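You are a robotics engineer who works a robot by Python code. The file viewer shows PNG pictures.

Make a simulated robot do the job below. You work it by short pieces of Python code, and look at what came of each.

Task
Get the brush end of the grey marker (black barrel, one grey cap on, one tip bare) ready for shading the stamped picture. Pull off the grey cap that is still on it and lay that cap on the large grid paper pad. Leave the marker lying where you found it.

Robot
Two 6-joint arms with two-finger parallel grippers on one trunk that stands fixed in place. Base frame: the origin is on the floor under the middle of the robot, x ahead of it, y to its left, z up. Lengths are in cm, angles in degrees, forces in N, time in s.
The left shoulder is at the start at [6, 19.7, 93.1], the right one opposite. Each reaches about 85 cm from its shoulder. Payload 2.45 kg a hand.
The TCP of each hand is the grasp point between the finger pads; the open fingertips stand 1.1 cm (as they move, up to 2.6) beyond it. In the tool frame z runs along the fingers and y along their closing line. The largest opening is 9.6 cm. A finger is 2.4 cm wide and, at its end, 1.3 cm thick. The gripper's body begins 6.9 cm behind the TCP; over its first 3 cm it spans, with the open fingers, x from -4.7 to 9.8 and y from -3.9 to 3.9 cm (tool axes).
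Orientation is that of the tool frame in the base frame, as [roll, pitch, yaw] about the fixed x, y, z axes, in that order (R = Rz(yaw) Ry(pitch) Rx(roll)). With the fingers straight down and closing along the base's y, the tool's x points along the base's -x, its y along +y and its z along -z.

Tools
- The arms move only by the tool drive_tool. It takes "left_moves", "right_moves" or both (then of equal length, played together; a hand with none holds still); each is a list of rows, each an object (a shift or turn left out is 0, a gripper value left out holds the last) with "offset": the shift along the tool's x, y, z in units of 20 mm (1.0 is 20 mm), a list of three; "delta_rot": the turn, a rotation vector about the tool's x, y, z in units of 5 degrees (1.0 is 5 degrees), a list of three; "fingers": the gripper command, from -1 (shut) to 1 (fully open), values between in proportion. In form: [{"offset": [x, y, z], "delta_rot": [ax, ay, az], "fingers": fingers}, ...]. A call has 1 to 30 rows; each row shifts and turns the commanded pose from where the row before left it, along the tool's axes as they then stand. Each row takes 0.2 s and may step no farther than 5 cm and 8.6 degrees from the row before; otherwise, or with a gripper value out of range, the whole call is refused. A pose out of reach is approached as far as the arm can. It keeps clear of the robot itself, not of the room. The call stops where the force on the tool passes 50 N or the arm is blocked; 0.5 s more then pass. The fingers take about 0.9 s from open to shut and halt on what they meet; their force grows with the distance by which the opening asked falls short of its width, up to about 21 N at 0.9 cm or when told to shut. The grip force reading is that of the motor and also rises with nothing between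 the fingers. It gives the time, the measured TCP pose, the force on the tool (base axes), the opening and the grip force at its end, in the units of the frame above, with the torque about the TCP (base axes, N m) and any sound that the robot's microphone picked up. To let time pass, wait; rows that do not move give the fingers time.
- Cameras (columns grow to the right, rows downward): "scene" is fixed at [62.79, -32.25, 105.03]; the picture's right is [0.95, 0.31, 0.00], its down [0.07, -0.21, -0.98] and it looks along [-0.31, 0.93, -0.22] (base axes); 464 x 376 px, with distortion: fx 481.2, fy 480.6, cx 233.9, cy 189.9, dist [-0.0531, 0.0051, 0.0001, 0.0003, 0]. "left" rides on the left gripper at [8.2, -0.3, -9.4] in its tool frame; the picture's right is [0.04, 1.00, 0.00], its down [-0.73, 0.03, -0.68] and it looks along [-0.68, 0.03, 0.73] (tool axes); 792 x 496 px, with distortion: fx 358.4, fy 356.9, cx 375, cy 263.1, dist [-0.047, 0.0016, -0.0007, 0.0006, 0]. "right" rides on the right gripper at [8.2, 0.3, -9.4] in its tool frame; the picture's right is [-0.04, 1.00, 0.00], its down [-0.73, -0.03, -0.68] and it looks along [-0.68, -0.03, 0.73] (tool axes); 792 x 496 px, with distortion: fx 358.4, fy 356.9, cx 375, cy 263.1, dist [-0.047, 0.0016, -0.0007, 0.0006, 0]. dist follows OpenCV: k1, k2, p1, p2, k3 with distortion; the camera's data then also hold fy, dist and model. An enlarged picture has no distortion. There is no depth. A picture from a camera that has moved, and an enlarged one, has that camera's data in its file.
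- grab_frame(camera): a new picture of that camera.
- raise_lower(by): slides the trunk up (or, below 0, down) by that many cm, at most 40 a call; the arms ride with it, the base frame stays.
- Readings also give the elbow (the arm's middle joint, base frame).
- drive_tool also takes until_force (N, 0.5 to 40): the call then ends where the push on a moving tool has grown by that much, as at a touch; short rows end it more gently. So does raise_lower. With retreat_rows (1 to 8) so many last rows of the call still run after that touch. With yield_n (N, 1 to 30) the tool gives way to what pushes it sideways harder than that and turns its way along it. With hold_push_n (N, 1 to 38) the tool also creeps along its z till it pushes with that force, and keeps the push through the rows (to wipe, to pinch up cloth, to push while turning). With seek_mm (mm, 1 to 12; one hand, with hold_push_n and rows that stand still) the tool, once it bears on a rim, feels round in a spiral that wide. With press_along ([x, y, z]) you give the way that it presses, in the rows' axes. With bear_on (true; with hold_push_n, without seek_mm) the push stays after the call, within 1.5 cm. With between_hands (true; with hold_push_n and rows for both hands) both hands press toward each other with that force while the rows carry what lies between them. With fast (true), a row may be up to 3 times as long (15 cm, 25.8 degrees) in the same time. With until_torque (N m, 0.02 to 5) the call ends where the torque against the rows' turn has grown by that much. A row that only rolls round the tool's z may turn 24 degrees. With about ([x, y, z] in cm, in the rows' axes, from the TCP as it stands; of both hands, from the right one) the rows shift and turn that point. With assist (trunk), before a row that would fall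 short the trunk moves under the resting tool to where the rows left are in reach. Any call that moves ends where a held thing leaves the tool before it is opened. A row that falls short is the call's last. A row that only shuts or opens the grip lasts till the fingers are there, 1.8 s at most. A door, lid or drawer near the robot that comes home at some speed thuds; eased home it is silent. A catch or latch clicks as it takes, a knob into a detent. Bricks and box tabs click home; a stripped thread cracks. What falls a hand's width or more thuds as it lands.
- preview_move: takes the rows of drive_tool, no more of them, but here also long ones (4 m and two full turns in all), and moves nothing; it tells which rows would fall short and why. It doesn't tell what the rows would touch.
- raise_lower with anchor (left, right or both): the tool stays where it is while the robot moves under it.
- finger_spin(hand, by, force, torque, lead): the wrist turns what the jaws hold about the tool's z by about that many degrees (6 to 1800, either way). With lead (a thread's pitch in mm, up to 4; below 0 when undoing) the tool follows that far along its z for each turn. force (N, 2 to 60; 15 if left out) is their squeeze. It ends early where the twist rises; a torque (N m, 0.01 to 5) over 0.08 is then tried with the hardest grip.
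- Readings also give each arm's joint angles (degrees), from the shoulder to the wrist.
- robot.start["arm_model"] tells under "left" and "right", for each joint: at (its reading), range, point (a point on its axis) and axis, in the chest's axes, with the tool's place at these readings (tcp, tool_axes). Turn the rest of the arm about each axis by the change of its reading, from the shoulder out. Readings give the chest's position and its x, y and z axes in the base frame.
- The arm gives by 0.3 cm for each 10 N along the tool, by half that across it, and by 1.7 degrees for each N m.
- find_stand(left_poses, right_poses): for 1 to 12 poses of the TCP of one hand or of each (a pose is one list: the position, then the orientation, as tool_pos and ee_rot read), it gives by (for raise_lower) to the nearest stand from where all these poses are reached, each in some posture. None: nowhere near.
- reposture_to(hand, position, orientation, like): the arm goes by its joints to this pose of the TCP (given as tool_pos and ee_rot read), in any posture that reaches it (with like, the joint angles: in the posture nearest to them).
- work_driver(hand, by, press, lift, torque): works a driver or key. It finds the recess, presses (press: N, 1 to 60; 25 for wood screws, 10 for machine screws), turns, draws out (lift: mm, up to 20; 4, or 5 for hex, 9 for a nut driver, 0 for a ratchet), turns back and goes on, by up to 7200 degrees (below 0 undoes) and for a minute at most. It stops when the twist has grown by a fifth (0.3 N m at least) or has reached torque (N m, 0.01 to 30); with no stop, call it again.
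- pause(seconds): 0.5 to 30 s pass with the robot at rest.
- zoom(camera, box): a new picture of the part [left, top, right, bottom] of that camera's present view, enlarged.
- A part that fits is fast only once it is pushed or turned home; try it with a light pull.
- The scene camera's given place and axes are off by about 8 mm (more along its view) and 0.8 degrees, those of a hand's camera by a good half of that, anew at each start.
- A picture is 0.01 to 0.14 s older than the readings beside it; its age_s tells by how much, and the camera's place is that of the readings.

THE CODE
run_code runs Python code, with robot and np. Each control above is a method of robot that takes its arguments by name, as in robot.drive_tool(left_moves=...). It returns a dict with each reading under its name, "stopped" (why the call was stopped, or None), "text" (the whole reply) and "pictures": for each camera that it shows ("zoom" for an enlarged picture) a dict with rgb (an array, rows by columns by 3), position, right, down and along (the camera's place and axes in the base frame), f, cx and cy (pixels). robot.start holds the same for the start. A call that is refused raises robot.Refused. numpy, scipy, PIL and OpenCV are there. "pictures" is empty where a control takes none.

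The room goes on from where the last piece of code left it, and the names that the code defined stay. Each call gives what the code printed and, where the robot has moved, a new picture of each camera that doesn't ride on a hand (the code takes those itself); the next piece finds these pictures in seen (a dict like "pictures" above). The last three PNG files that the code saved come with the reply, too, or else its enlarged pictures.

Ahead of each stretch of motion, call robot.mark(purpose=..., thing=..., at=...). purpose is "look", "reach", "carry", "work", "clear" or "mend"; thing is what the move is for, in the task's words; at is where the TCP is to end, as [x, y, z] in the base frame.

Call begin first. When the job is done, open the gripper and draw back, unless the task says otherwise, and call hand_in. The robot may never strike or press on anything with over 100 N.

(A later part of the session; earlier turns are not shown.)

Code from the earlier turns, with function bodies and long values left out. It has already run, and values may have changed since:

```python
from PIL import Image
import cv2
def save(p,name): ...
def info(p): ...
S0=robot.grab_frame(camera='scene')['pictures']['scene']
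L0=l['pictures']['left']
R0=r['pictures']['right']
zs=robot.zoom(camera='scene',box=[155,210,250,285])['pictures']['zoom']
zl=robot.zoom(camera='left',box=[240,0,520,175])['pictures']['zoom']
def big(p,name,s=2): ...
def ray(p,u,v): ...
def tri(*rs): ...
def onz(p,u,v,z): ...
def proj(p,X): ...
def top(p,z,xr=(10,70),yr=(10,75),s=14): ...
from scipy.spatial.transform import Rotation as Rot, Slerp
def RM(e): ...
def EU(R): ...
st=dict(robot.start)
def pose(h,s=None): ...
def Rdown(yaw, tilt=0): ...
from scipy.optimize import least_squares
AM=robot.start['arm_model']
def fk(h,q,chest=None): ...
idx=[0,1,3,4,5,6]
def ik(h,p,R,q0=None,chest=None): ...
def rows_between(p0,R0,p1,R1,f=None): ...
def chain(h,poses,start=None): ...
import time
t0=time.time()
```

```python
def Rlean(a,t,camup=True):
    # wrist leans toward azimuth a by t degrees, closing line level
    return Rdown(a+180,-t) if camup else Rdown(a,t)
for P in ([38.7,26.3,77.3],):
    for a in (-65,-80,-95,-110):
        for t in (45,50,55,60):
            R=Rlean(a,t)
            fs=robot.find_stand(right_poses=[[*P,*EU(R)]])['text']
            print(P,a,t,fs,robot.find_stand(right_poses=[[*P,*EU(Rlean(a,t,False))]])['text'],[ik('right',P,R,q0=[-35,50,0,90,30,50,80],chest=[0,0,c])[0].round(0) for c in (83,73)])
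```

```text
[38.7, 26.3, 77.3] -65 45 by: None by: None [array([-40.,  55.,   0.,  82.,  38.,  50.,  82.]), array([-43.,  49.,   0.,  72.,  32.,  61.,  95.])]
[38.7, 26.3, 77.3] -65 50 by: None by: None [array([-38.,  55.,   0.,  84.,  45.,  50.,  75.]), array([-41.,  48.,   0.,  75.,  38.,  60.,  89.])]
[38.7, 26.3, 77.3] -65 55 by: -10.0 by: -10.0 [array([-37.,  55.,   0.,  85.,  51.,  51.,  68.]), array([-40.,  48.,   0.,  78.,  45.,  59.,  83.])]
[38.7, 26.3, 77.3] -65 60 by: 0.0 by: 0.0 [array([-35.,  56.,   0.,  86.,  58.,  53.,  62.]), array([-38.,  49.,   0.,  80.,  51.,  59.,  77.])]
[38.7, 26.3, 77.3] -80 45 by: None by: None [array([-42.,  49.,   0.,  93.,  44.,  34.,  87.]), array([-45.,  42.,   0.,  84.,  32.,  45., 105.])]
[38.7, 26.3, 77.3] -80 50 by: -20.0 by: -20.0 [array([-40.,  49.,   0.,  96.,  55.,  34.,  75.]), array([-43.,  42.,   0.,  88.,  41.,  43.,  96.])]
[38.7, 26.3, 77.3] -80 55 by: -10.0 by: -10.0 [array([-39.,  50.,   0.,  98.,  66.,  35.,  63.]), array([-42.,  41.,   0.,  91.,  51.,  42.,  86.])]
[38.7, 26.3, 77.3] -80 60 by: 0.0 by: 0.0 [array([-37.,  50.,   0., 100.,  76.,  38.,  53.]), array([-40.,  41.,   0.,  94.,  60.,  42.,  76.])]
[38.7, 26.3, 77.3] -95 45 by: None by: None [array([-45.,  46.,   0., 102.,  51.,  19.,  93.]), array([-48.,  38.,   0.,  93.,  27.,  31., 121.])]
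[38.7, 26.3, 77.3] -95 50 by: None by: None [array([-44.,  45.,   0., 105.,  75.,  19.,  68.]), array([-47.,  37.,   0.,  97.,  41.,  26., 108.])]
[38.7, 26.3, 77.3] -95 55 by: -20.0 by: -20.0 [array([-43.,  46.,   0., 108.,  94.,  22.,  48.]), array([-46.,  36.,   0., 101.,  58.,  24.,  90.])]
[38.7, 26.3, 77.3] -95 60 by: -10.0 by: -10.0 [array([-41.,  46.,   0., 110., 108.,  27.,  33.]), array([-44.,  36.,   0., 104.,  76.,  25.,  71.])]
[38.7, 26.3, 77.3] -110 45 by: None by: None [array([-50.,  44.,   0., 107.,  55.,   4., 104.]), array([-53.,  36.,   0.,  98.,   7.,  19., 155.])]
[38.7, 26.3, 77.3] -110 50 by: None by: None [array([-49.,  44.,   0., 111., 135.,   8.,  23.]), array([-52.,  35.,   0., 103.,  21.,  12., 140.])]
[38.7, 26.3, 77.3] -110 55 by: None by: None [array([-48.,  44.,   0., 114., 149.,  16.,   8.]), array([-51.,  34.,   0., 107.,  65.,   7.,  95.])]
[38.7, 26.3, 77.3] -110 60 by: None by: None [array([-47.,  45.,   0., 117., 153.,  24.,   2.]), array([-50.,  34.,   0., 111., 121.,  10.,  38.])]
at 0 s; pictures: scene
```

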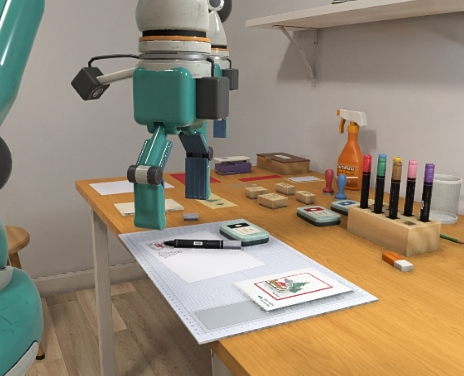

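```python
def unit(a): return np.array([np.cos(np.radians(a)),np.sin(np.radians(a)),0])
def fg(gap): return float(np.clip(gap/9.6*2-1,-1,1))
def ease(n):
    t=np.arange(1,n+1)/n; return 0.5*(t*t*(3-2*t))+0.5*t
def seg(h,p1,R1,n,f=None,via=None,start=None,rs=None):
    p0,R0=start or pose(h);p1=np.array(p1,float)
    sl=Slerp([0,1],Rot.from_matrix([R0,R1]));out=[]
    C=[p0]+[np.array(v,float) for v in (via or [])]+[p1]
    for s in ease(n):
        c=list(C)
        while len(c)>1: c=[(1-s)*a+s*b for a,b in zip(c[:-1],c[1:])]
        out.append((c[0],sl(float(np.clip(rs(s) if rs else s,0,1))).as_matrix(),f))
    return out
def drive(L=None,Rr=None,preview=False,**k):
    a={}
    if L: a['left_moves']=chain('left',L)
    if Rr: a['right_moves']=chain('right',Rr)
    if preview:
        for n,v in a.items(): print(n,len(v),'max step',round(max(np.linalg.norm(r['offset'])*2 for r in v),2),round(max(np.linalg.norm(r['delta_rot'])*5 for r in v),2))
        print(robot.preview_move(**a)['text']);return
    r=robot.drive_tool(**a,**k); st.update(r); print(r['text']); return r
A=-78;T=60
RR=Rlean(A,T)
Ppre=np.array([40.6,19.5,84.5])
Lp=seg('left',[29.3,45.3,84],Rdown(196.6),15,fg(4.4));Rp=seg('right',Ppre,RR,15,fg(4.4))
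drive(Lp,Rp,preview=True)
q=None
for p,R,_ in Rp[::2]:
    q,e=ik('right',p,R,q);print(q.round(0),e)
for y in (26,27,28):
    print(y,robot.preview_move(right_moves=chain('right',[(Ppre,RR),([39.2,y,83],RR),([39.2,y,77.1],RR)]))['text'])
Pg=np.array([39.2,26,83]);PL=Pg-8.3*unit(A)+[0,0,.4]
print(robot.preview_move(right_moves=chain('right',[(Ppre,RR),(Ppre,RR),(Pg,RR)]),left_moves=chain('left',[([29.3,45.3,84],Rdown(196.6)),(PL,Rdown(A+180)),(PL,Rdown(A+180))]))['text'])
```

```text
left_moves 15 max step 0.96 1.39
right_moves 15 max step 1.22 7.95
every row is in reach
[-42.  41.   0.  80. -13.  73.  50.] 0.0
[-40.  42.   0.  79.  -6.  72.  54.] 0.0
[-37.  44.   0.  80.   3.  69.  58.] 0.0
[-34.  45.   0.  83.  14.  64.  62.] 0.0
[-31.  46.   0.  89.  27.  56.  63.] 0.0
[-29.  47.   0.  95.  42.  49.  60.] 0.0
[-28.  48.   0. 100.  57.  45.  53.] 0.0
[-27.  49.   0. 104.  71.  43.  47.] 0.0
26 every row is in reach
27 every row is in reach
28 right hand would fall short: row 3 (row 3: the arm would meet the robot's body; short by 6.0 cm and 0.0 degrees; the last pose is in reach with the trunk moved by -10.0 cm; with assist the robot looks for a place from which the rows are in reach)
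every row is in reach
at 0 s; pictures: scene
```

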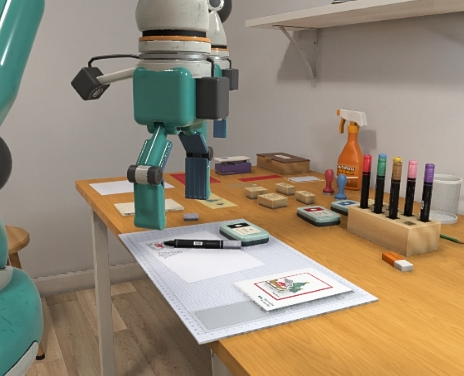

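```python
def Z(cam,box): return robot.zoom(camera=cam,box=box)['pictures']['zoom']
st0=dict(st)
F0={h:[Z(h,b) for b in ([140,170,300,370],[470,170,630,370])] for h in ('left','right')}
T0={h:[Z(h,[x,y,x+396,y+248]) for x in (0,198,396) for y in (0,124)] for h in ('left','right')}
SZ0=Z('scene',[115,120,255,235])
robot.mark(purpose='reach',thing='grey marker (left hand over the barrel, right hand toward where it takes the cap)',at=[29.3,45.3,84])
r=drive(Lp,Rp)
st1=dict(st)
L1=robot.grab_frame(camera='left')['pictures']['left'];R1=robot.grab_frame(camera='right')['pictures']['right']
save(L1,'a.png');save(R1,'b.png')
```

```text
clock: 4.2
left_tool_pos: [29.16, 45.25, 84.05]
left_ee_rot: [-180.0, 0.3, -163.4]
left_ft_force: [0.0, 0.6, 0.5]
left_wrist_torque: [0.01, 0.04, 0.02]
left_finger_gap: 4.35
left_gripper_force: 0.1
left_joint angles: [40.1, 1.0, 0.0, 121.2, -21.0, 46.3, -10.4]
left_elbow: [9.06, 33.62, 123.65]
right_tool_pos: [40.29, 19.27, 84.74]
right_ee_rot: [179.6, -60.0, 102.3]
right_ft_force: [-0.7, 0.1, -0.6]
right_wrist_torque: [0.02, -0.04, -0.03]
right_finger_gap: 4.38
right_gripper_force: 0.0
right_joint angles: [-27.6, 48.2, 0.0, 105.3, 70.8, 42.2, 46.4]
right_elbow: [30.19, -14.67, 115.89]
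left joints allow a turn about the tool's z of: [160.0, -180.0]
right joints allow a turn about the tool's z of: [120.0, -220.0]
trunk travel left (down, up): [-40.6, 18.4]
chest position: [-0.02, -0.0, 92.97]
chest axes: [[1.0, 0.0003, -0.0003], [-0.0003, 1.0, 0.0001], [0.0003, -0.0001, 1.0]]
at 4 s; pictures: scene, a.png, b.png
```

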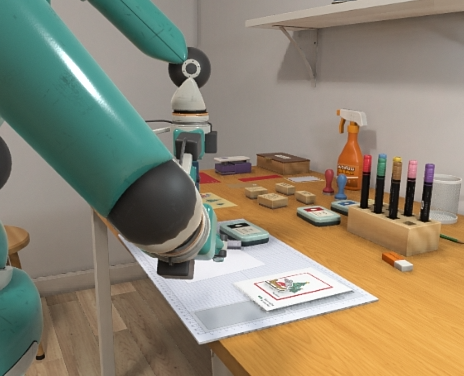

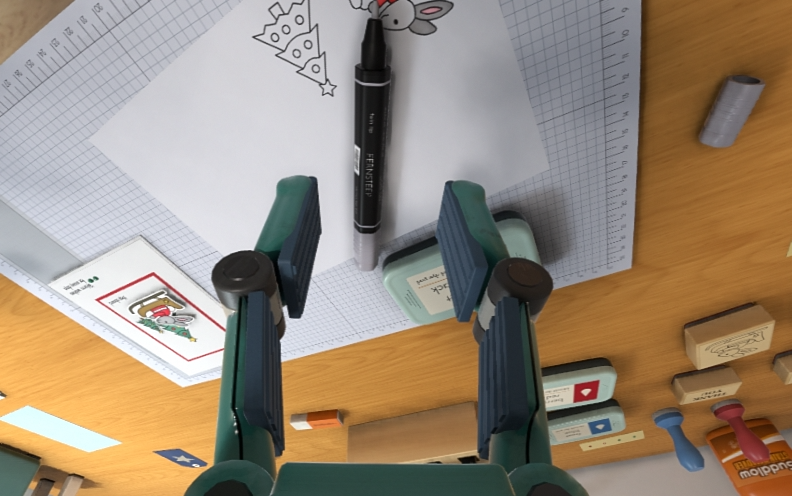

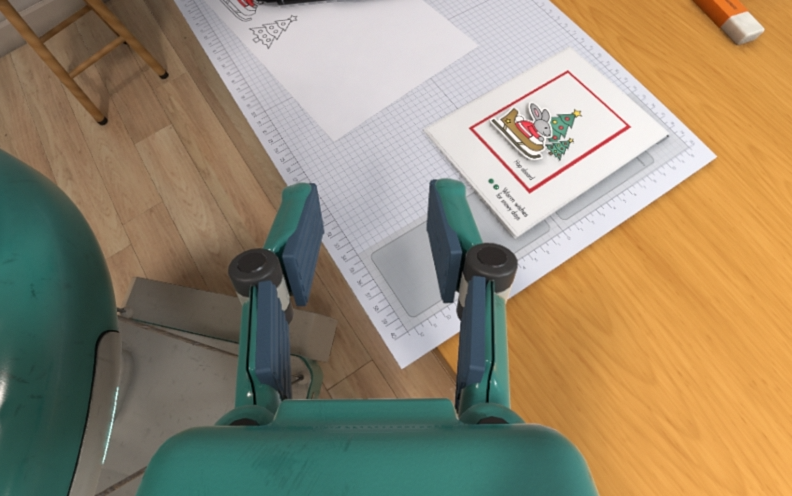

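```python
feat={
'padNL':dict(L0=(34,186),R0=(472,72),R1=(402,368),S0=(199.6,343.2)),
'padNR':dict(L0=(264,321),R0=(616,263),R1=(716,156),L1=(183,386),S0=(378,299.2)),
'padFR':dict(L0=(601,99),L1=(632,268),S0=(243.5,218.5)),
'papNL':dict(L0=(155,106),L1=(90,140),R1=(335,141),S0=(188,282.5)),
'papNR':dict(L0=(305,207),R1=(478,44),R0=(786,92),S0=(264.8,264)),
'papFR':dict(L0=(481,24),L1=(549,168),S0=(206,231)),
'star':dict(L0=(292,13),L1=(328,88),R1=(293,18)),
'redA':dict(L0=(296,261),R0=(722,175),R1=(568,71),S0=(308,273)),
'redB':dict(R0=(692,98),R1=(470,128),L1=(154,273),S0=(254,284)),
'redC':dict(R0=(614,152),R1=(531,192),L1=(96,299),S0=(276,299)),
'redD':dict(L0=(261,290),R0=(653,217),R1=(630,127),L1=(186,361),S0=(332,287)),
}
IM=dict(L0=L0,L1=L1,R0=R0,R1=R1,S0=S0)
def crop(p,u,v,w=10,s=7):
    M=np.array([[1/s,0,u-w],[0,1/s,v-w]],float)
    c=cv2.warpAffine(np.asarray(p['rgb']).astype('uint8'),M,(2*w*s,2*w*s),flags=cv2.INTER_CUBIC|cv2.WARP_INVERSE_MAP)
    c=c.astype(float);lo,hi=np.percentile(c,[1,99.5]);c=np.clip((c-lo)/(hi-lo+1)*255,0,255).astype('uint8')
    cv2.drawMarker(c,(w*s,w*s),(0,255,0),cv2.MARKER_CROSS,10,1);return c
def sheet():
    cols=[]
    for n,d in feat.items():
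        col=[]
        for k in IM:
            c=crop(IM[k],*d[k]) if k in d else np.zeros((140,140,3),'uint8')
            cv2.putText(c,n+k,(2,12),0,.4,(255,0,255),1);col.append(c)
        cols.append(np.vstack(col))
    Image.fromarray(np.hstack(cols)).save('a.png')
sheet()
FL1=Z('left',[250,160,520,330]);FR1=Z('right',[240,160,510,330]);big(FL1,'b.png',1.5);big(FR1,'c.png',1.5)
```

```text
at 4 s; pictures: a.png, b.png, c.png
```

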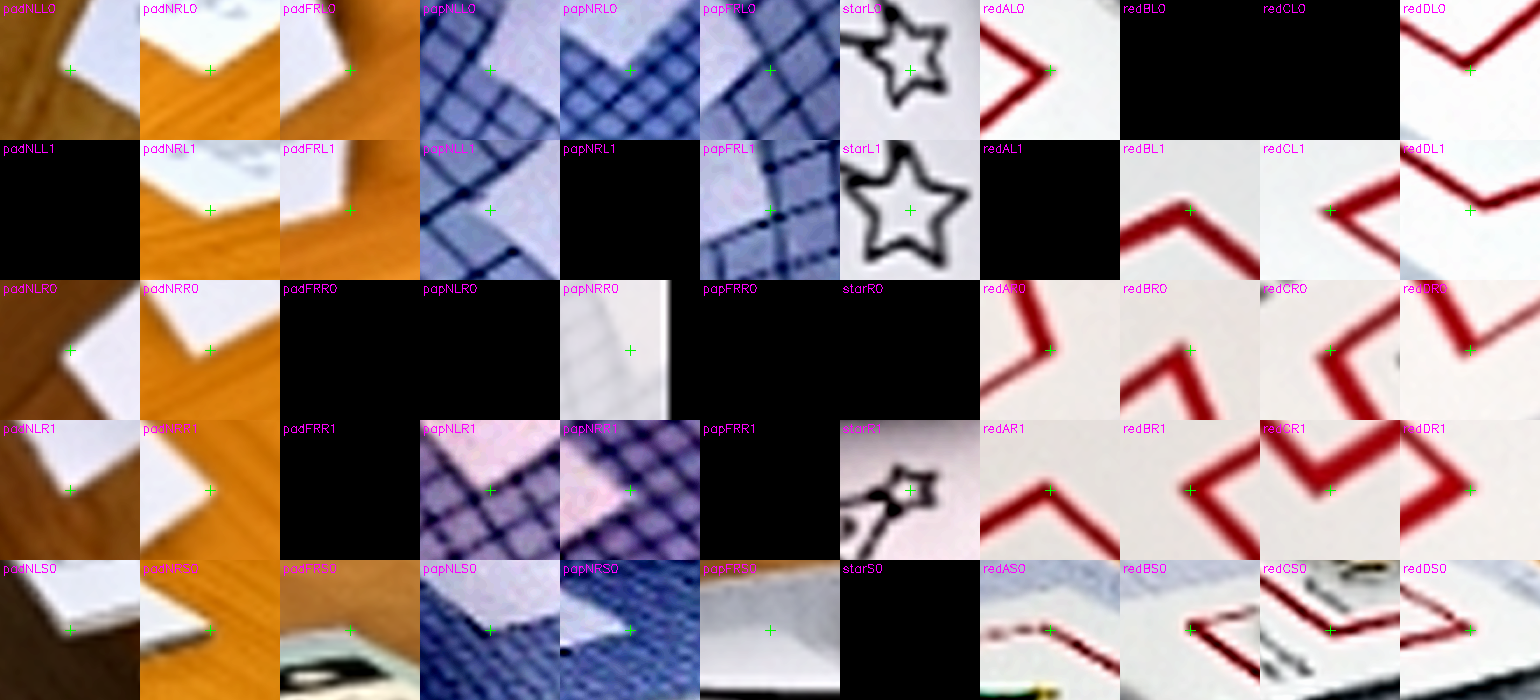

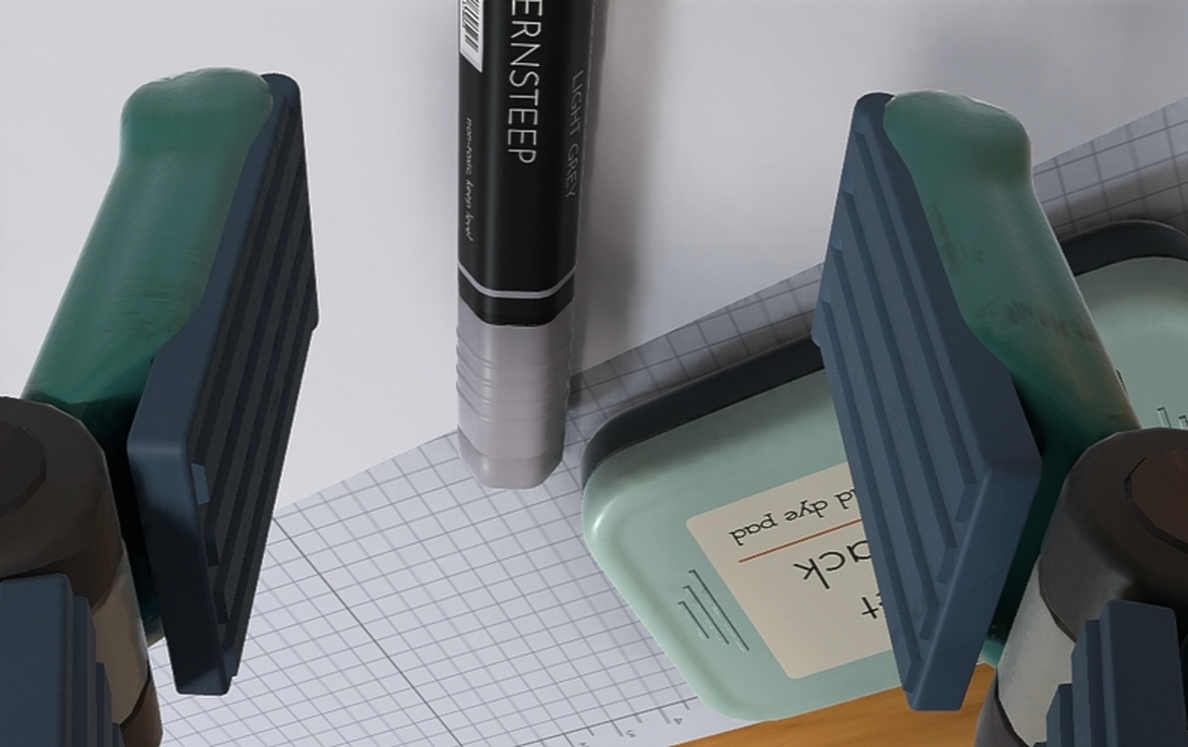

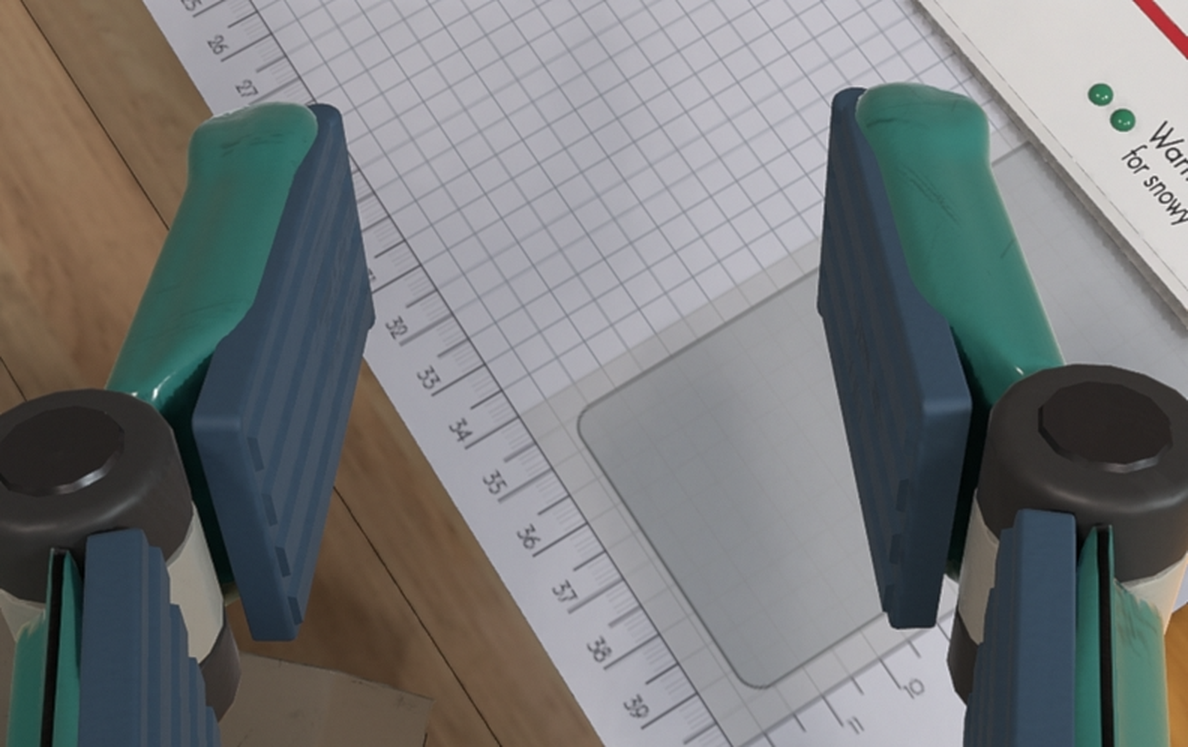

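```python
cor={'padNL':dict(L0=(-12,-4),R0=(-10,5),R1=(-3,5),S0=(-4,-3)),'padNR':dict(L0=(-3,3),L1=(-7,6),R0=(-16,10),R1=(2,0),S0=(2,-2)),
'padFR':dict(L0=(-2,0),L1=(-7,-1)),'papNL':dict(L0=(-13,-11),L1=(-22,-10),R1=(-2,-2),S0=(0,-1)),'papNR':dict(L0=(-4,-4),R1=(-4,2),S0=(0,0)),
'papFR':dict(L0=(-28,0),L1=(0,4)),'star':dict(L0=(-3,-11),L1=(-6,-2),R1=(1,-1)),
'redA':dict(L0=(0,4),R0=(4,2),R1=(-3,-9),S0=(-2,-5)),'redB':dict(L1=(-6,-11),R0=(-6,-7),R1=(-9,-2),S0=(-6,-5)),
'redC':dict(L1=(-10,2),R0=(-16,8),R1=(-15,6),S0=(4,7)),'redD':dict(L0=(-5,0),L1=(14,1),R0=(-6,6),R1=(2,-2),S0=(4,0))}
obs=[]
for n,d in cor.items():
    for k,o in d.items(): obs.append((n,k[0],IM[k],np.array(feat[n][k])+np.array(o)/7))
obs+=[('padFR','S',zs,np.array([431,48.5])),('papFR','S',zs,np.array([249,107.])),('star','S',zs,np.array([123,210.5]))]
names=list(cor)
def fix(p,c):
    B=np.array([p['right'],p['down'],p['along']]).T; B2=B@Rot.from_rotvec(np.radians(c[3:])).as_matrix()
    q=dict(p);q['position']=np.array(p['position'])+B@c[:3];q['right'],q['down'],q['along']=B2.T;return q
fo=[]
def addf(cam,pic,s,h,side,pts,sc,k):
    for (sx,b),uv in zip(((1,0),(-1,0),(1,1),(-1,1)),pts): fo.append((cam,pic,pose(h,s),side*s[h+'_finger_gap']/2,sx,b,k,(np.array(uv)+.5)/sc-.5))
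addf('L',FL1,st1,'left',-1,[(299,78),(319,325),(188,446),(229,694)],1.5,1);addf('L',FL1,st1,'left',1,[(857,97),(812,343),(986,470),(910,709)],1.5,1)
addf('R',FR1,st1,'right',-1,[(339,107),(375,324),(243,418),(296,639)],1.5,1);addf('R',FR1,st1,'right',1,[(833,92),(817,312),(920,405),(888,627)],1.5,1)
addf('L',F0['left'][0],st0,'left',-1,[(420,72),(460,213),(269,325),(343,463)],1,0);addf('L',F0['left'][1],st0,'left',1,[(349,94),(296,231),(505,354),(420,479)],1,0)
addf('R',F0['right'][0],st0,'right',-1,[(453,93),(493,214),(335,308),(402,421)],1,0);addf('R',F0['right'][1],st0,'right',1,[(287,73),(256,199),(402,285),(348,408)],1,0)
def unpack(x): return dict(L=x[0:6],R=x[6:12],S=x[12:18]),x[18:24],x[24:].reshape(-1,3)
def res(x,show=False):
    C,g,X=unpack(x);r=[]
    for n,c,p,uv in obs:
        e=(proj(fix(p,C[c]),X[names.index(n)])[0]-uv)*(400/p['f'])/0.9;r+=list(e)
        if show: print(n,c,e)
    for c,p,(P,R),y,sx,b,k,uv in fo:
        e=(proj(fix(p,C[c]),P+R@[sx*g[0],y+np.sign(y)*g[5],g[1+k]-b*g[3]])[0]-uv)*(400/p['f'])/1.0;r+=list(e)
        if show: print('f',c,k,e)
    for c,s in (('L',.55),('R',.55),('S',1)): r+=list(C[c]/(np.array([.6,.6,1,.6,.6,.6])*s))
    r+=[(g[0]-1.17)/.06,(g[1]-1.08)/.07,(g[2]-2.5)/.15,g[5]/.05]
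    for n in names[:7]: r.append((X[names.index(n)][2]-g[4])/.03)
    return np.array(r)
X0=np.array([tri(*[ray(p,*uv) for m,c,p,uv in obs if m==n])[0] for n in names])
sol=least_squares(res,np.r_[np.zeros(18),1.2,1.1,2.5,4,75,0,X0.ravel()])
C,g,X=unpack(sol.x);print(C,g);print(dict(zip(names,X)));print(np.sqrt(np.mean(sol.fun**2)),np.abs(sol.fun).max())
print('sd',np.sqrt(np.diag(np.linalg.inv(sol.jac.T@sol.jac)))[:24])
ML=Z('left',[270,0,480,290]);big(ML,'a.png',2)
```

```text
{'L': array([-0.23,  0.07,  1.45,  0.11, -0.23,  0.29]), 'R': array([ 0.05,  0.57, -0.24,  0.58, -0.04, -0.47]), 'S': array([-0.81, -0.  ,  0.65, -0.74,  0.59, -0.33])} [ 1.14  1.03  2.16  4.2  74.19  0.03]
{'padNL': array([42.48, 15.46, 74.18]), 'padNR': array([62.56, 34.41, 74.18]), 'padFR': array([33.08, 65.89, 74.19]), 'papNL': array([34.79, 30.4 , 74.2 ]), 'papNR': array([44.16, 41.7 , 74.2 ]), 'papFR': array([28.49, 55.07, 74.2 ]), 'star': array([28.28, 42.27, 74.2 ]), 'redA': array([51.37, 40.1 , 74.41]), 'redB': array([44.33, 33.2 , 74.37]), 'redC': array([48.97, 28.45, 74.56]), 'redD': array([55.97, 35.37, 74.56])}
1.854286878893835 7.277150550184383
sd [0.02 0.04 0.05 0.08 0.1  0.07 0.02 0.04 0.05 0.1  0.08 0.07 0.31 0.32
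 0.35 0.22 0.22 0.29 0.01 0.04 0.04 0.02 0.06 0.01]
at 4 s; pictures: a.png
```

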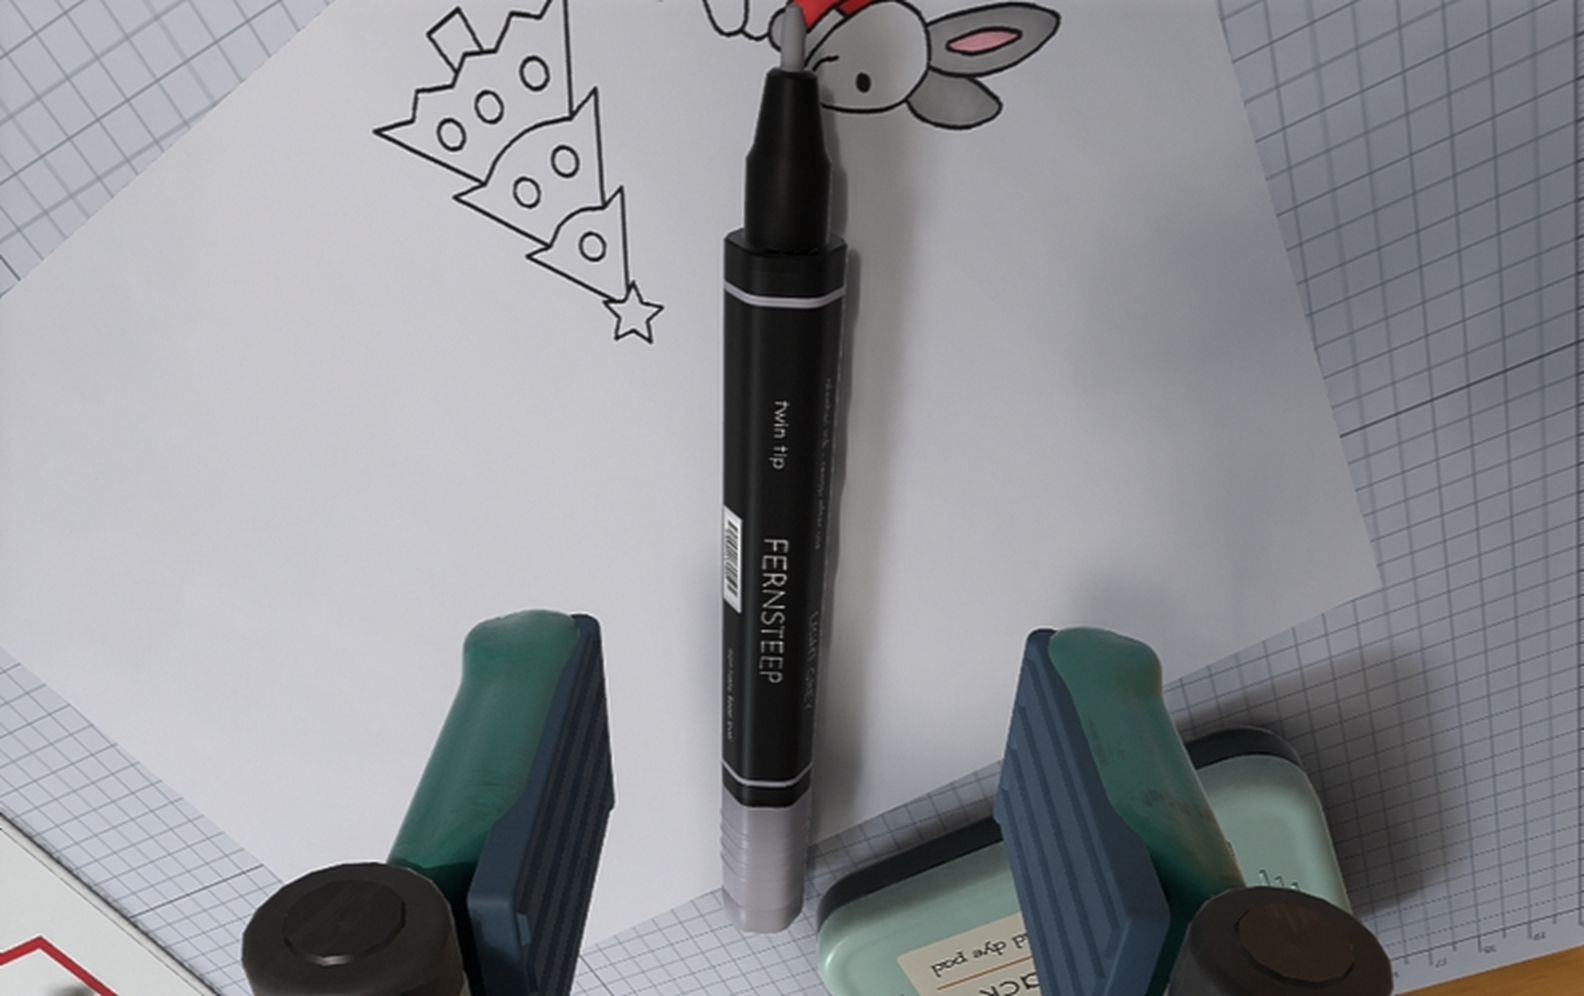

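```python
res(sol.x,True);
for k,s,h in (('L0',st0,'left'),('L1',st1,'left'),('R0',st0,'right'),('R1',st1,'right')):
    P,R=pose(h,s);print(k,R.T@(IM[k]['position']-P),(R.T@IM[k]['along']*100),(R.T@IM[k]['right']*100))
print(info(FL1),info(ML))
```

```text
padNL L [-0.14  0.46]
padNL R [1.13 0.31]
padNL R [-0.16  0.77]
padNL S [-0.86 -0.6 ]
padNR L [-0.57  0.75]
padNR L [-0.16  0.71]
padNR R [ 0.63 -0.01]
padNR R [-0.22  0.25]
padNR S [-0.08 -0.75]
padFR L [-0.37  0.28]
padFR L [ 0.44 -0.24]
papNL L [-0.01  1.03]
papNL L [0.51 0.28]
papNL R [-1.45  0.36]
papNL S [-0.32  0.95]
papNR L [ 0.35 -0.05]
papNR R [-0.39  0.45]
papNR S [0.93 0.15]
papFR L [ 1.89 -1.08]
papFR L [-1.85  0.05]
star L [0.4 0.4]
star L [-0.03 -0.25]
star R [-0.28  0.3 ]
redA L [0.37 0.62]
redA R [-0.03  0.42]
redA R [-0.51  0.33]
redA S [-0.57 -0.27]
redB L [ 0.02 -0.02]
redB R [-0.59  0.19]
redB R [-0.38 -0.69]
redB S [0.09 0.18]
redC L [-0.16 -0.42]
redC R [ 0.12 -0.2 ]
redC R [ 0.56 -0.18]
redC S [-0.3   0.23]
redD L [0.31 0.49]
redD L [-0.16 -0.01]
redD R [-0.15  0.25]
redD R [-0.5 -0. ]
redD S [ 0.17 -0.11]
padFR S [ 0.39 -0.03]
papFR S [0.81 0.29]
star S [0.02 0.25]
f L 1 [-0.67  1.05]
f L 1 [-0.64 -1.6 ]
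f L 1 [4.71 2.47]
f L 1 [4.37 3.38]
f L 1 [3.2  0.81]
f L 1 [ 3.04 -2.56]
f L 1 [-1.66  1.49]
f L 1 [-1.53  3.32]
f R 1 [-5.85 -3.65]
f R 1 [-5.6  -4.47]
f R 1 [-4.   -1.43]
f R 1 [-2.62  0.56]
f R 1 [ 0.52 -3.53]
f R 1 [ 0.34 -4.28]
f R 1 [-3.82 -1.98]
f R 1 [-3.41  0.89]
f L 0 [-3.87 -0.89]
f L 0 [-3.95 -3.08]
f L 0 [-1.01 -1.16]
f L 0 [ 0.3  -0.55]
f L 0 [2.45 0.25]
f L 0 [ 2.31 -2.74]
f L 0 [-1.01 -2.63]
f L 0 [-5.33  0.36]
f R 0 [1.05 2.82]
f R 0 [0.6  0.45]
f R 0 [ 7.28 -0.34]
f R 0 [5.88 2.74]
f R 0 [4.2  3.99]
f R 0 [4.15 1.01]
f R 0 [0.76 1.77]
f R 0 [0.39 2.51]
L0 [ 8.28 -0.23 -9.36] [-68.06   2.85  73.22] [ 4.32 99.91  0.13]
L1 [ 8.21 -0.27 -9.49] [-67.93   2.68  73.35] [ 4.11 99.91  0.16]
R0 [ 8.4   0.21 -9.24] [-67.75  -2.45  73.49] [-3.95 99.92 -0.3 ]
R1 [ 7.97  0.43 -9.19] [-67.9   -2.73  73.36] [-4.01 99.92  0.01]
{'position': array([21.32, 42.63, 93.5 ]), 'right': array([-0.32,  0.95, -0.  ]), 'down': array([0.69, 0.24, 0.68]), 'along': array([ 0.65,  0.22, -0.73]), 'f': 1034.9, 'cx': 366.7, 'cy': 302.1, 'age_s': 0.035} {'position': array([21.32, 42.63, 93.5 ]), 'right': array([-0.32,  0.95, -0.  ]), 'down': array([0.69, 0.24, 0.68]), 'along': array([ 0.65,  0.22, -0.73]), 'f': 596.3, 'cx': 396.2, 'cy': 452.8, 'age_s': 0.035}
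at 4 s; pictures: none, as the robot has not moved
```

```python
def mountB(h):
    s=1 if h=='left' else -1
    al=np.array([-.679,s*.027,.7335]);al/=np.linalg.norm(al);ri=np.array([s*.04,1,0.]);ri-=al*(ri@al);ri/=np.linalg.norm(ri)
    return np.array([8.2,-s*.3,-9.4]),np.array([ri,np.cross(al,ri),al]).T
def tcp_cam(h,p):
    t,B=mountB(h);R=np.array([p['right'],p['down'],p['along']]).T@B.T
    U,_,V=np.linalg.svd(R);R=U@V
    return np.array(p['position'])-R@t,R
for k,s,h in (('L0',st0,'left'),('L1',st1,'left'),('R0',st0,'right'),('R1',st1,'right')):
    P,R=tcp_cam(h,IM[k]);print(k,P,EU(R),s[h+'_tool_pos'],s[h+'_ee_rot'],fk(h,s[h+'_joint angles'],s['chest position'])[0])
fo=[(c,p,tcp_cam('left' if c=='L' else 'right',p),y,sx,b,k,uv) for c,p,_,y,sx,b,k,uv in fo]
NG=14
def unpack(x): return dict(L=x[0:6],R=x[6:12],S=x[12:18]),x[18:18+NG],x[18+NG:].reshape(-1,3)
def res(x,show=False):
    C,g,X=unpack(x);r=[]
    for n,c,p,uv in obs:
        e=(proj(fix(p,C[c]),X[names.index(n)])[0]-uv)*(400/p['f'])/0.9;r+=list(e)
        if show and abs(e).max()>1.2: print(n,c,e)
    for c,p,(P,R),y,sx,b,k,uv in fo:
        e=(proj(fix(p,C[c]),P+R@[sx*g[0],y+np.sign(y)*(g[5+2*k+b]+g[9+k]*(1 if c=='L' else -1)),g[1+k]-b*g[3]])[0]-uv)*(400/p['f'])/1.0;r+=list(e)
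        if show and abs(e).max()>1.2: print('f',c,k,sx,b,e)
    for c,s in (('L',.55),('R',.55),('S',1)): r+=list(C[c]/(np.array([.6,.6,1,.6,.6,.6])*s))
    r+=[(g[0]-1.17)/.06,(g[1]-1.08)/.07,(g[2]-2.5)/.15,*(g[5:9]/.1),*(g[9:]/.03)]
    for n in names[:7]: r.append((X[names.index(n)][2]-g[4])/.03)
    return np.array(r)
sol=least_squares(res,np.r_[np.zeros(18),1.2,1.1,2.5,4,75,np.zeros(NG-5),X0.ravel()])
C,g,X=unpack(sol.x);print(C,g);print(dict(zip(names,X)));print(np.sqrt(np.mean(sol.fun**2)),np.abs(sol.fun).max())
print('sd',np.sqrt(np.diag(np.linalg.inv(sol.jac.T@sol.jac)))[:24]);_=res(sol.x,True)
```

```text
L0 [31.71 48.3  94.84] [-179.94    0.12 -179.91] [31.77, 48.22, 94.86] [180.0, 0.0, 179.9] [31.7  48.25 95.08]
L1 [29.14 45.27 84.15] [-179.92    0.32 -163.33] [29.16, 45.25, 84.05] [-180.0, 0.3, -163.4] [29.12 45.24 84.24]
R0 [43.04  8.3  93.44] [ 179.93   -0.12 -179.98] [43.26, 8.35, 93.62] [-179.9, 0.0, 180.0] [43.    8.21 93.79]
R1 [40.41 19.36 84.44] [179.63 -60.01 102.28] [40.29, 19.27, 84.74] [179.6, -60.0, 102.3] [40.35 19.32 84.88]
{'L': array([-0.21, -0.04,  1.35, -0.06, -0.04,  0.15]), 'R': array([ 0.1 ,  0.25, -0.32, -0.02, -0.09, -0.39]), 'S': array([-0.66, -0.08,  0.44, -0.79,  0.5 , -0.36])} [ 1.16  0.98  2.39  4.17 74.13 -0.04  0.11 -0.    0.15 -0.02  0.    0.
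 -0.   -0.  ]
{'padNL': array([42.52, 15.52, 74.12]), 'padNR': array([62.68, 34.52, 74.12]), 'padFR': array([32.97, 66.06, 74.13]), 'papNL': array([34.8 , 30.43, 74.14]), 'papNR': array([44.2 , 41.76, 74.13]), 'papFR': array([28.39, 55.16, 74.14]), 'star': array([28.24, 42.3 , 74.12]), 'redA': array([51.44, 40.2 , 74.32]), 'redB': array([44.37, 33.25, 74.33]), 'redC': array([49.01, 28.51, 74.54]), 'redD': array([56.05, 35.46, 74.51])}
0.7996788987427697 3.0918241272116167
sd [0.02 0.04 0.08 0.09 0.1  0.07 0.03 0.05 0.09 0.12 0.11 0.07 0.31 0.32
 0.35 0.22 0.22 0.29 0.01 0.04 0.05 0.03 0.06 0.03]
padNL R [1.33 0.62]
papNL R [-1.82  1.31]
papFR L [ 2.16 -1.43]
papFR L [-2.18  0.31]
star R [-1.61  0.  ]
f L 1 -1 0 [-0.1  -1.45]
f L 1 -1 0 [ 0.04 -2.43]
f R 1 -1 0 [ 0.08 -1.71]
f R 1 -1 0 [ 0.19 -1.49]
f L 0 1 1 [-1.27 -0.19]
f L 0 1 0 [0.12 1.6 ]
f L 0 1 1 [ 2.32 -2.19]
f L 0 -1 1 [-3.09  1.3 ]
f R 0 1 1 [-0.25 -2.74]
f R 0 1 0 [-0.09  1.74]
at 4 s; pictures: none, as the robot has not moved
```

```python
ZP=74.15
m=fix(ML,C['L']);zsf=fix(zs,C['S']);zlf=fix(zl,C['L'])
pts={}
for n,(u,v) in dict(l0=(724,238),r0=(847,243),l1=(723,781),r1=(812,785),le=(723,908),re=(803,912),tip=(794,5)).items(): pts[n]=onz(m,u/2,v/2,ZP+.8);print(n,pts[n])
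b0=(pts['l0']+pts['r0'])/2;b1=(pts['l1']+pts['r1'])/2;be=(pts['le']+pts['re'])/2
print(b0,b1,be,np.linalg.norm(b1-b0),np.linalg.norm(be-b1),np.degrees(np.arctan2(*(be-b0)[[1,0]])),[np.linalg.norm(pts['l'+k]-pts['r'+k]) for k in '01e'])
for n,(u,v) in dict(t0=(785,256),t1=(767,807),te=(762,933)).items(): print(n,onz(m,u/2,v/2,ZP+1.6))
# heights from the scene zoom: intersect with the vertical plane through the axis
ax=(be-b0)/np.linalg.norm(be-b0);nn=np.cross([0,0,1],ax)
for n,(u,v) in dict(tip=(57,337),b0=(188,340),top=(667,307),bot=(667,393),end=(840,354)).items():
    o,d=ray(zsf,u/2,v/2);x=o+d*((b0-o)@nn)/(d@nn);print(n,x,(x-b0)@ax)
big(Z('left',[335,40,415,100]),'a.png',1.3);big(Z('left',[670,60,790,160]),'b.png',1.3)
```

```text
l0 [26.65 43.26 74.95]
r0 [26.18 44.82 74.95]
l1 [35.26 45.8  74.95]
r1 [34.82 47.38 74.95]
le [38.33 46.72 74.95]
re [37.92 48.28 74.95]
tip [24.01 43.34 74.95]
[26.42 44.04 74.95] [35.04 46.59 74.95] [38.12 47.5  74.95] 8.989797076051303 3.217836752239952 16.45334649164568 [np.float64(1.6288105427643829), np.float64(1.6380109410646606), np.float64(1.620774041866351)]
t0 [26.4  44.03 75.75]
t1 [34.97 46.57 75.75]
te [38.   47.45 75.75]
tip [23.94 43.31 74.98] -2.5805764674414573
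b0 [26.31 44.01 74.96] -0.11073887703411225
top [34.95 46.56 75.76] 8.894336521201337
bot [34.95 46.56 74.06] 8.899373032759113
end [38.06 47.48 74.89] 12.141016156094816
at 4 s; pictures: a.png, b.png
```

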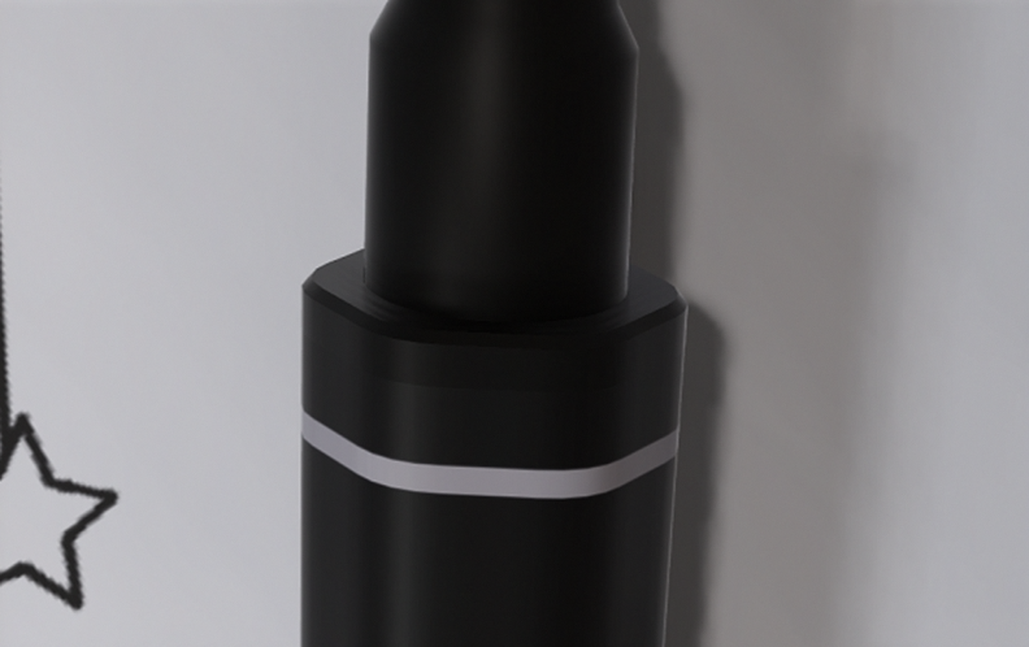

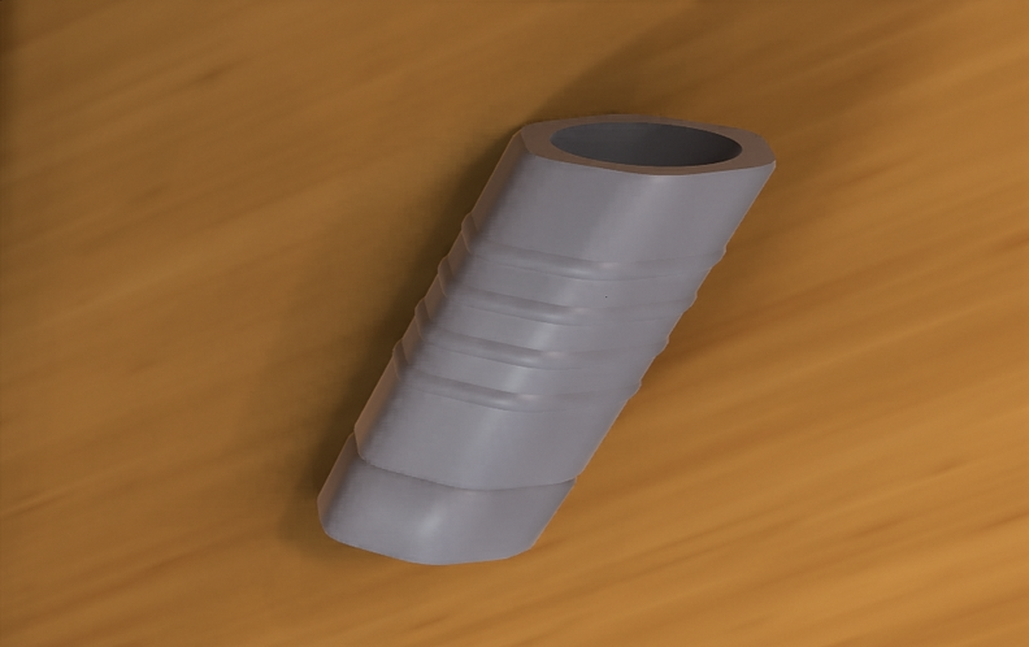

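```python
def G(h): return robot.grab_frame(camera=h)['pictures'][h]
def sync():
    out={}
    for h in ('left','right'):
        p=G(h);P,R=tcp_cam(h,p);out[h]=p
        print(h,'cam-derived',P,EU(R))
        st[h+'_tool_pos']=(P+np.array(st[h+'_tool_pos']))/2
    return out
YL=196.45
PG=np.array([29.98,45.10,76.9])
robot.mark(purpose='reach',thing='grey marker, by its black barrel',at=PG.tolist())
r=drive(seg('left',PG,Rdown(YL),9,via=[[29.98,45.1,81]]),until_force=5)
c=sync();big(Z('left',[230,0,530,300]),'a.png',1.5)
```

```text
clock: 7.6
left_tool_pos: [30.01, 45.11, 76.94]
left_ee_rot: [180.0, -0.2, -163.4]
left_ft_force: [0.2, -0.9, 1.1]
left_wrist_torque: [0.02, 0.0, 0.0]
left_finger_gap: 4.35
left_gripper_force: 0.1
left_joint angles: [42.1, 10.9, 0.0, 124.1, -26.8, 34.4, -4.6]
left_elbow: [13.32, 36.9, 121.13]
right_tool_pos: [40.3, 19.45, 84.65]
right_ee_rot: [179.7, -59.8, 102.3]
right_ft_force: [-0.3, -0.6, 0.6]
right_wrist_torque: [-0.02, 0.0, 0.02]
right_finger_gap: 4.38
right_gripper_force: 0.1
right_joint angles: [-27.7, 48.3, 0.0, 105.2, 70.8, 42.2, 46.4]
right_elbow: [30.19, -14.67, 115.89]
left joints allow a turn about the tool's z of: [160.0, -170.0]
trunk travel left (down, up): [-40.6, 18.4]
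chest position: [-0.01, -0.0, 92.98]
chest axes: [[1.0, 0.0002, -0.0005], [-0.0002, 1.0, 0.0001], [0.0005, -0.0001, 1.0]]
left cam-derived [30.01 45.16 76.82] [ 179.96   -0.27 -163.44]
right cam-derived [40.46 19.38 84.59] [179.7  -59.94 102.26]
at 8 s; pictures: scene, a.png
```

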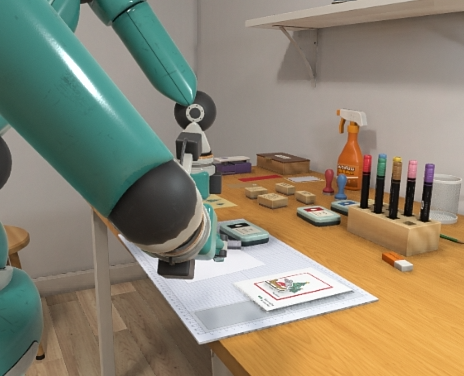

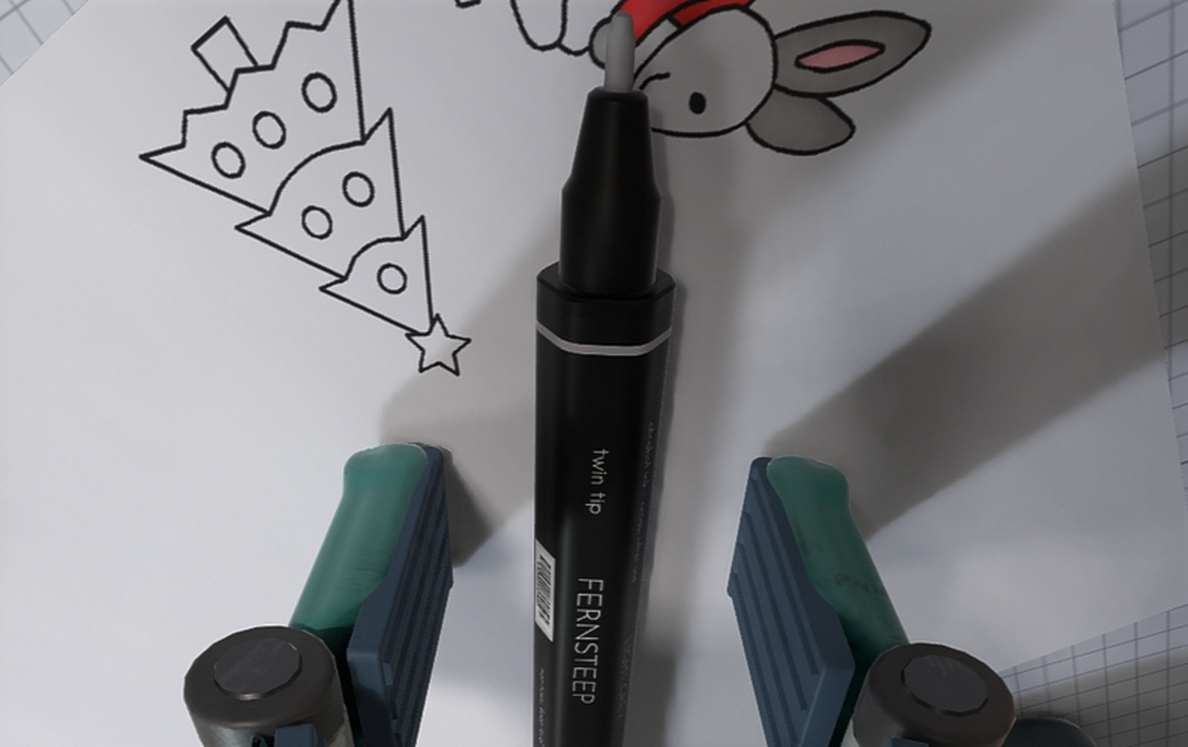

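```python
def brief(r):
    print('stopped',r['stopped'])
    for h in ('left','right'): print(h,[r[h+k] for k in ('_tool_pos','_ee_rot','_ft_force','_wrist_torque','_finger_gap','_gripper_force')])
    print([l for l in r['text'].split('\n') if not l.startswith(('left_','right_','chest','trunk','left joints','right joints'))])
def drive(L=None,Rr=None,preview=False,**k):
    a={}
    if L: a['left_moves']=chain('left',L)
    if Rr: a['right_moves']=chain('right',Rr)
    if preview:
        for n,v in a.items(): print(n,len(v),'max step',round(max(np.linalg.norm(r['offset'])*2 for r in v),2),round(max(np.linalg.norm(r['delta_rot'])*5 for r in v),2))
        print(robot.preview_move(**a)['text']);return
    r=robot.drive_tool(**a,**k); st.update(r); brief(r); return r
Lpick=c['left'];Ppick=pose('left')
r=robot.drive_tool(left_moves=[{'fingers':-1}]);st.update(r);brief(r)
c=sync();H1=Z('left',[230,0,530,300]);big(H1,'a.png',1.5);save(c['left'],'b.png')
```

```text
stopped None
left [[29.99, 45.04, 77.11], [179.9, -0.1, -163.4], [0.2, 0.7, 2.8], [-0.04, 0.02, -0.01], 1.69, 20.3]
right [[40.32, 19.43, 84.63], [179.7, -59.8, 102.3], [0.5, 0.1, -0.2], [0.01, -0.01, -0.01], 4.38, 0.0]
['clock: 9.1']
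left cam-derived [29.92 45.17 77.01] [ 180.     -0.08 -163.24]
right cam-derived [40.49 19.36 84.57] [179.71 -59.94 102.26]
at 9 s; pictures: scene, a.png, b.png
```

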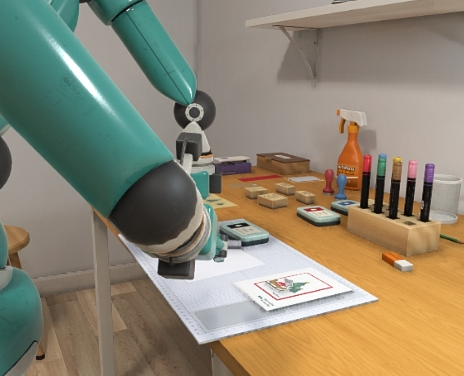

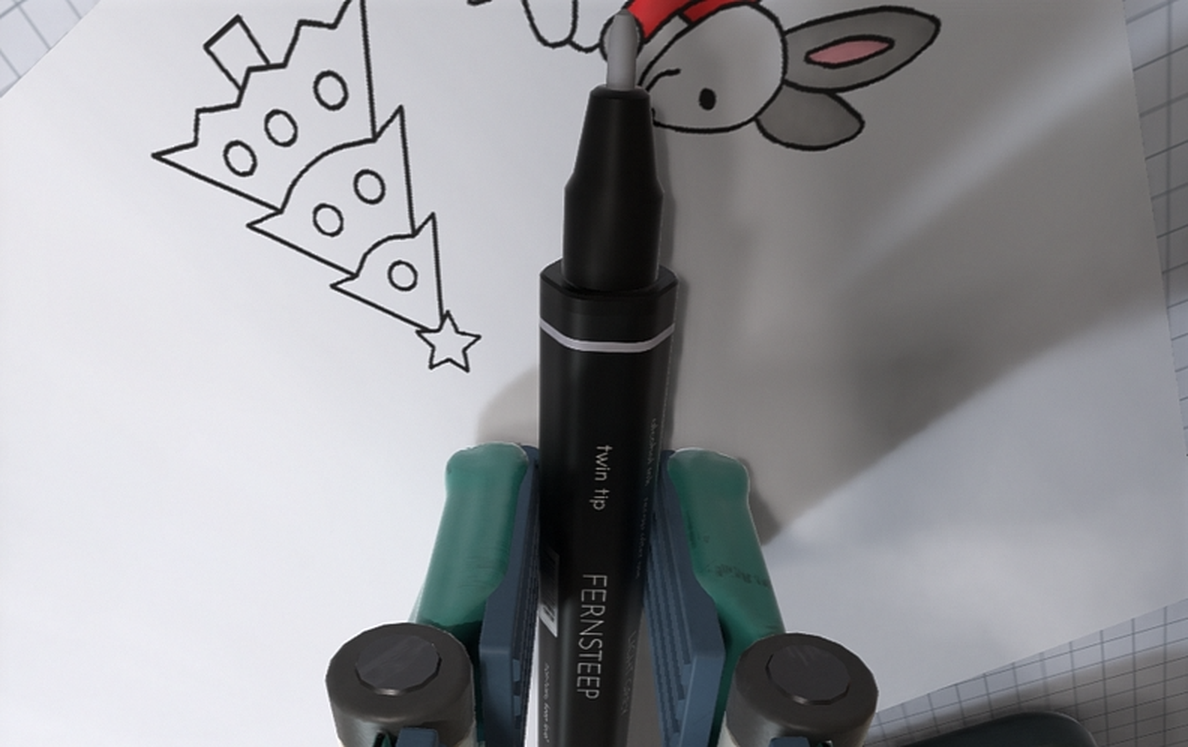

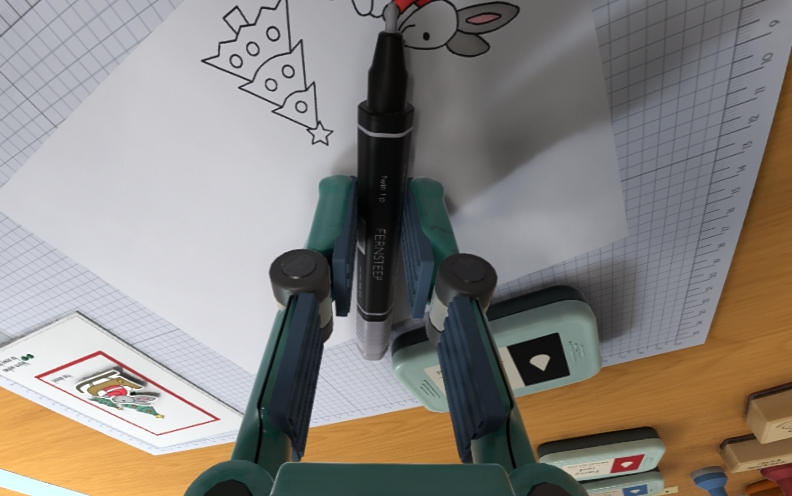

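```python
Pheld=pose('left');Lheld=c['left']
A=-77.75
PL=np.array([37.3,34.0,83.1])
Lp=seg('left',PL,Rdown(180+A),18,via=[[30,45.1,83],[33,40,83.1]],rs=lambda s:(s-0.08)/0.92)
drive(Lp,preview=True)
robot.mark(purpose='carry',thing='grey marker, capped end toward the right hand',at=PL.tolist())
r=drive(Lp)
c=sync();H2=Z('left',[220,0,540,400]);big(H2,'a.png',1.5);save(c['right'],'b.png');HR=Z('right',[250,50,500,260]);big(HR,'c.png',1.5)
```

```text
left_moves 18 max step 1.19 7.1
every row is in reach
stopped None
left [[37.41, 34.09, 83.06], [180.0, 0.0, 102.3], [0.5, 0.7, -0.4], [-0.02, -0.01, -0.02], 1.69, 20.0]
right [[40.33, 19.43, 84.63], [179.7, -59.8, 102.3], [-0.5, -0.2, -0.1], [-0.01, 0.01, 0.0], 4.38, 0.0]
['clock: 13.2']
left cam-derived [37.26 34.14 82.82] [-179.99    0.09  102.25]
right cam-derived [40.5  19.37 84.57] [179.72 -59.93 102.24]
at 13 s; pictures: scene, a.png, b.png, c.png
```

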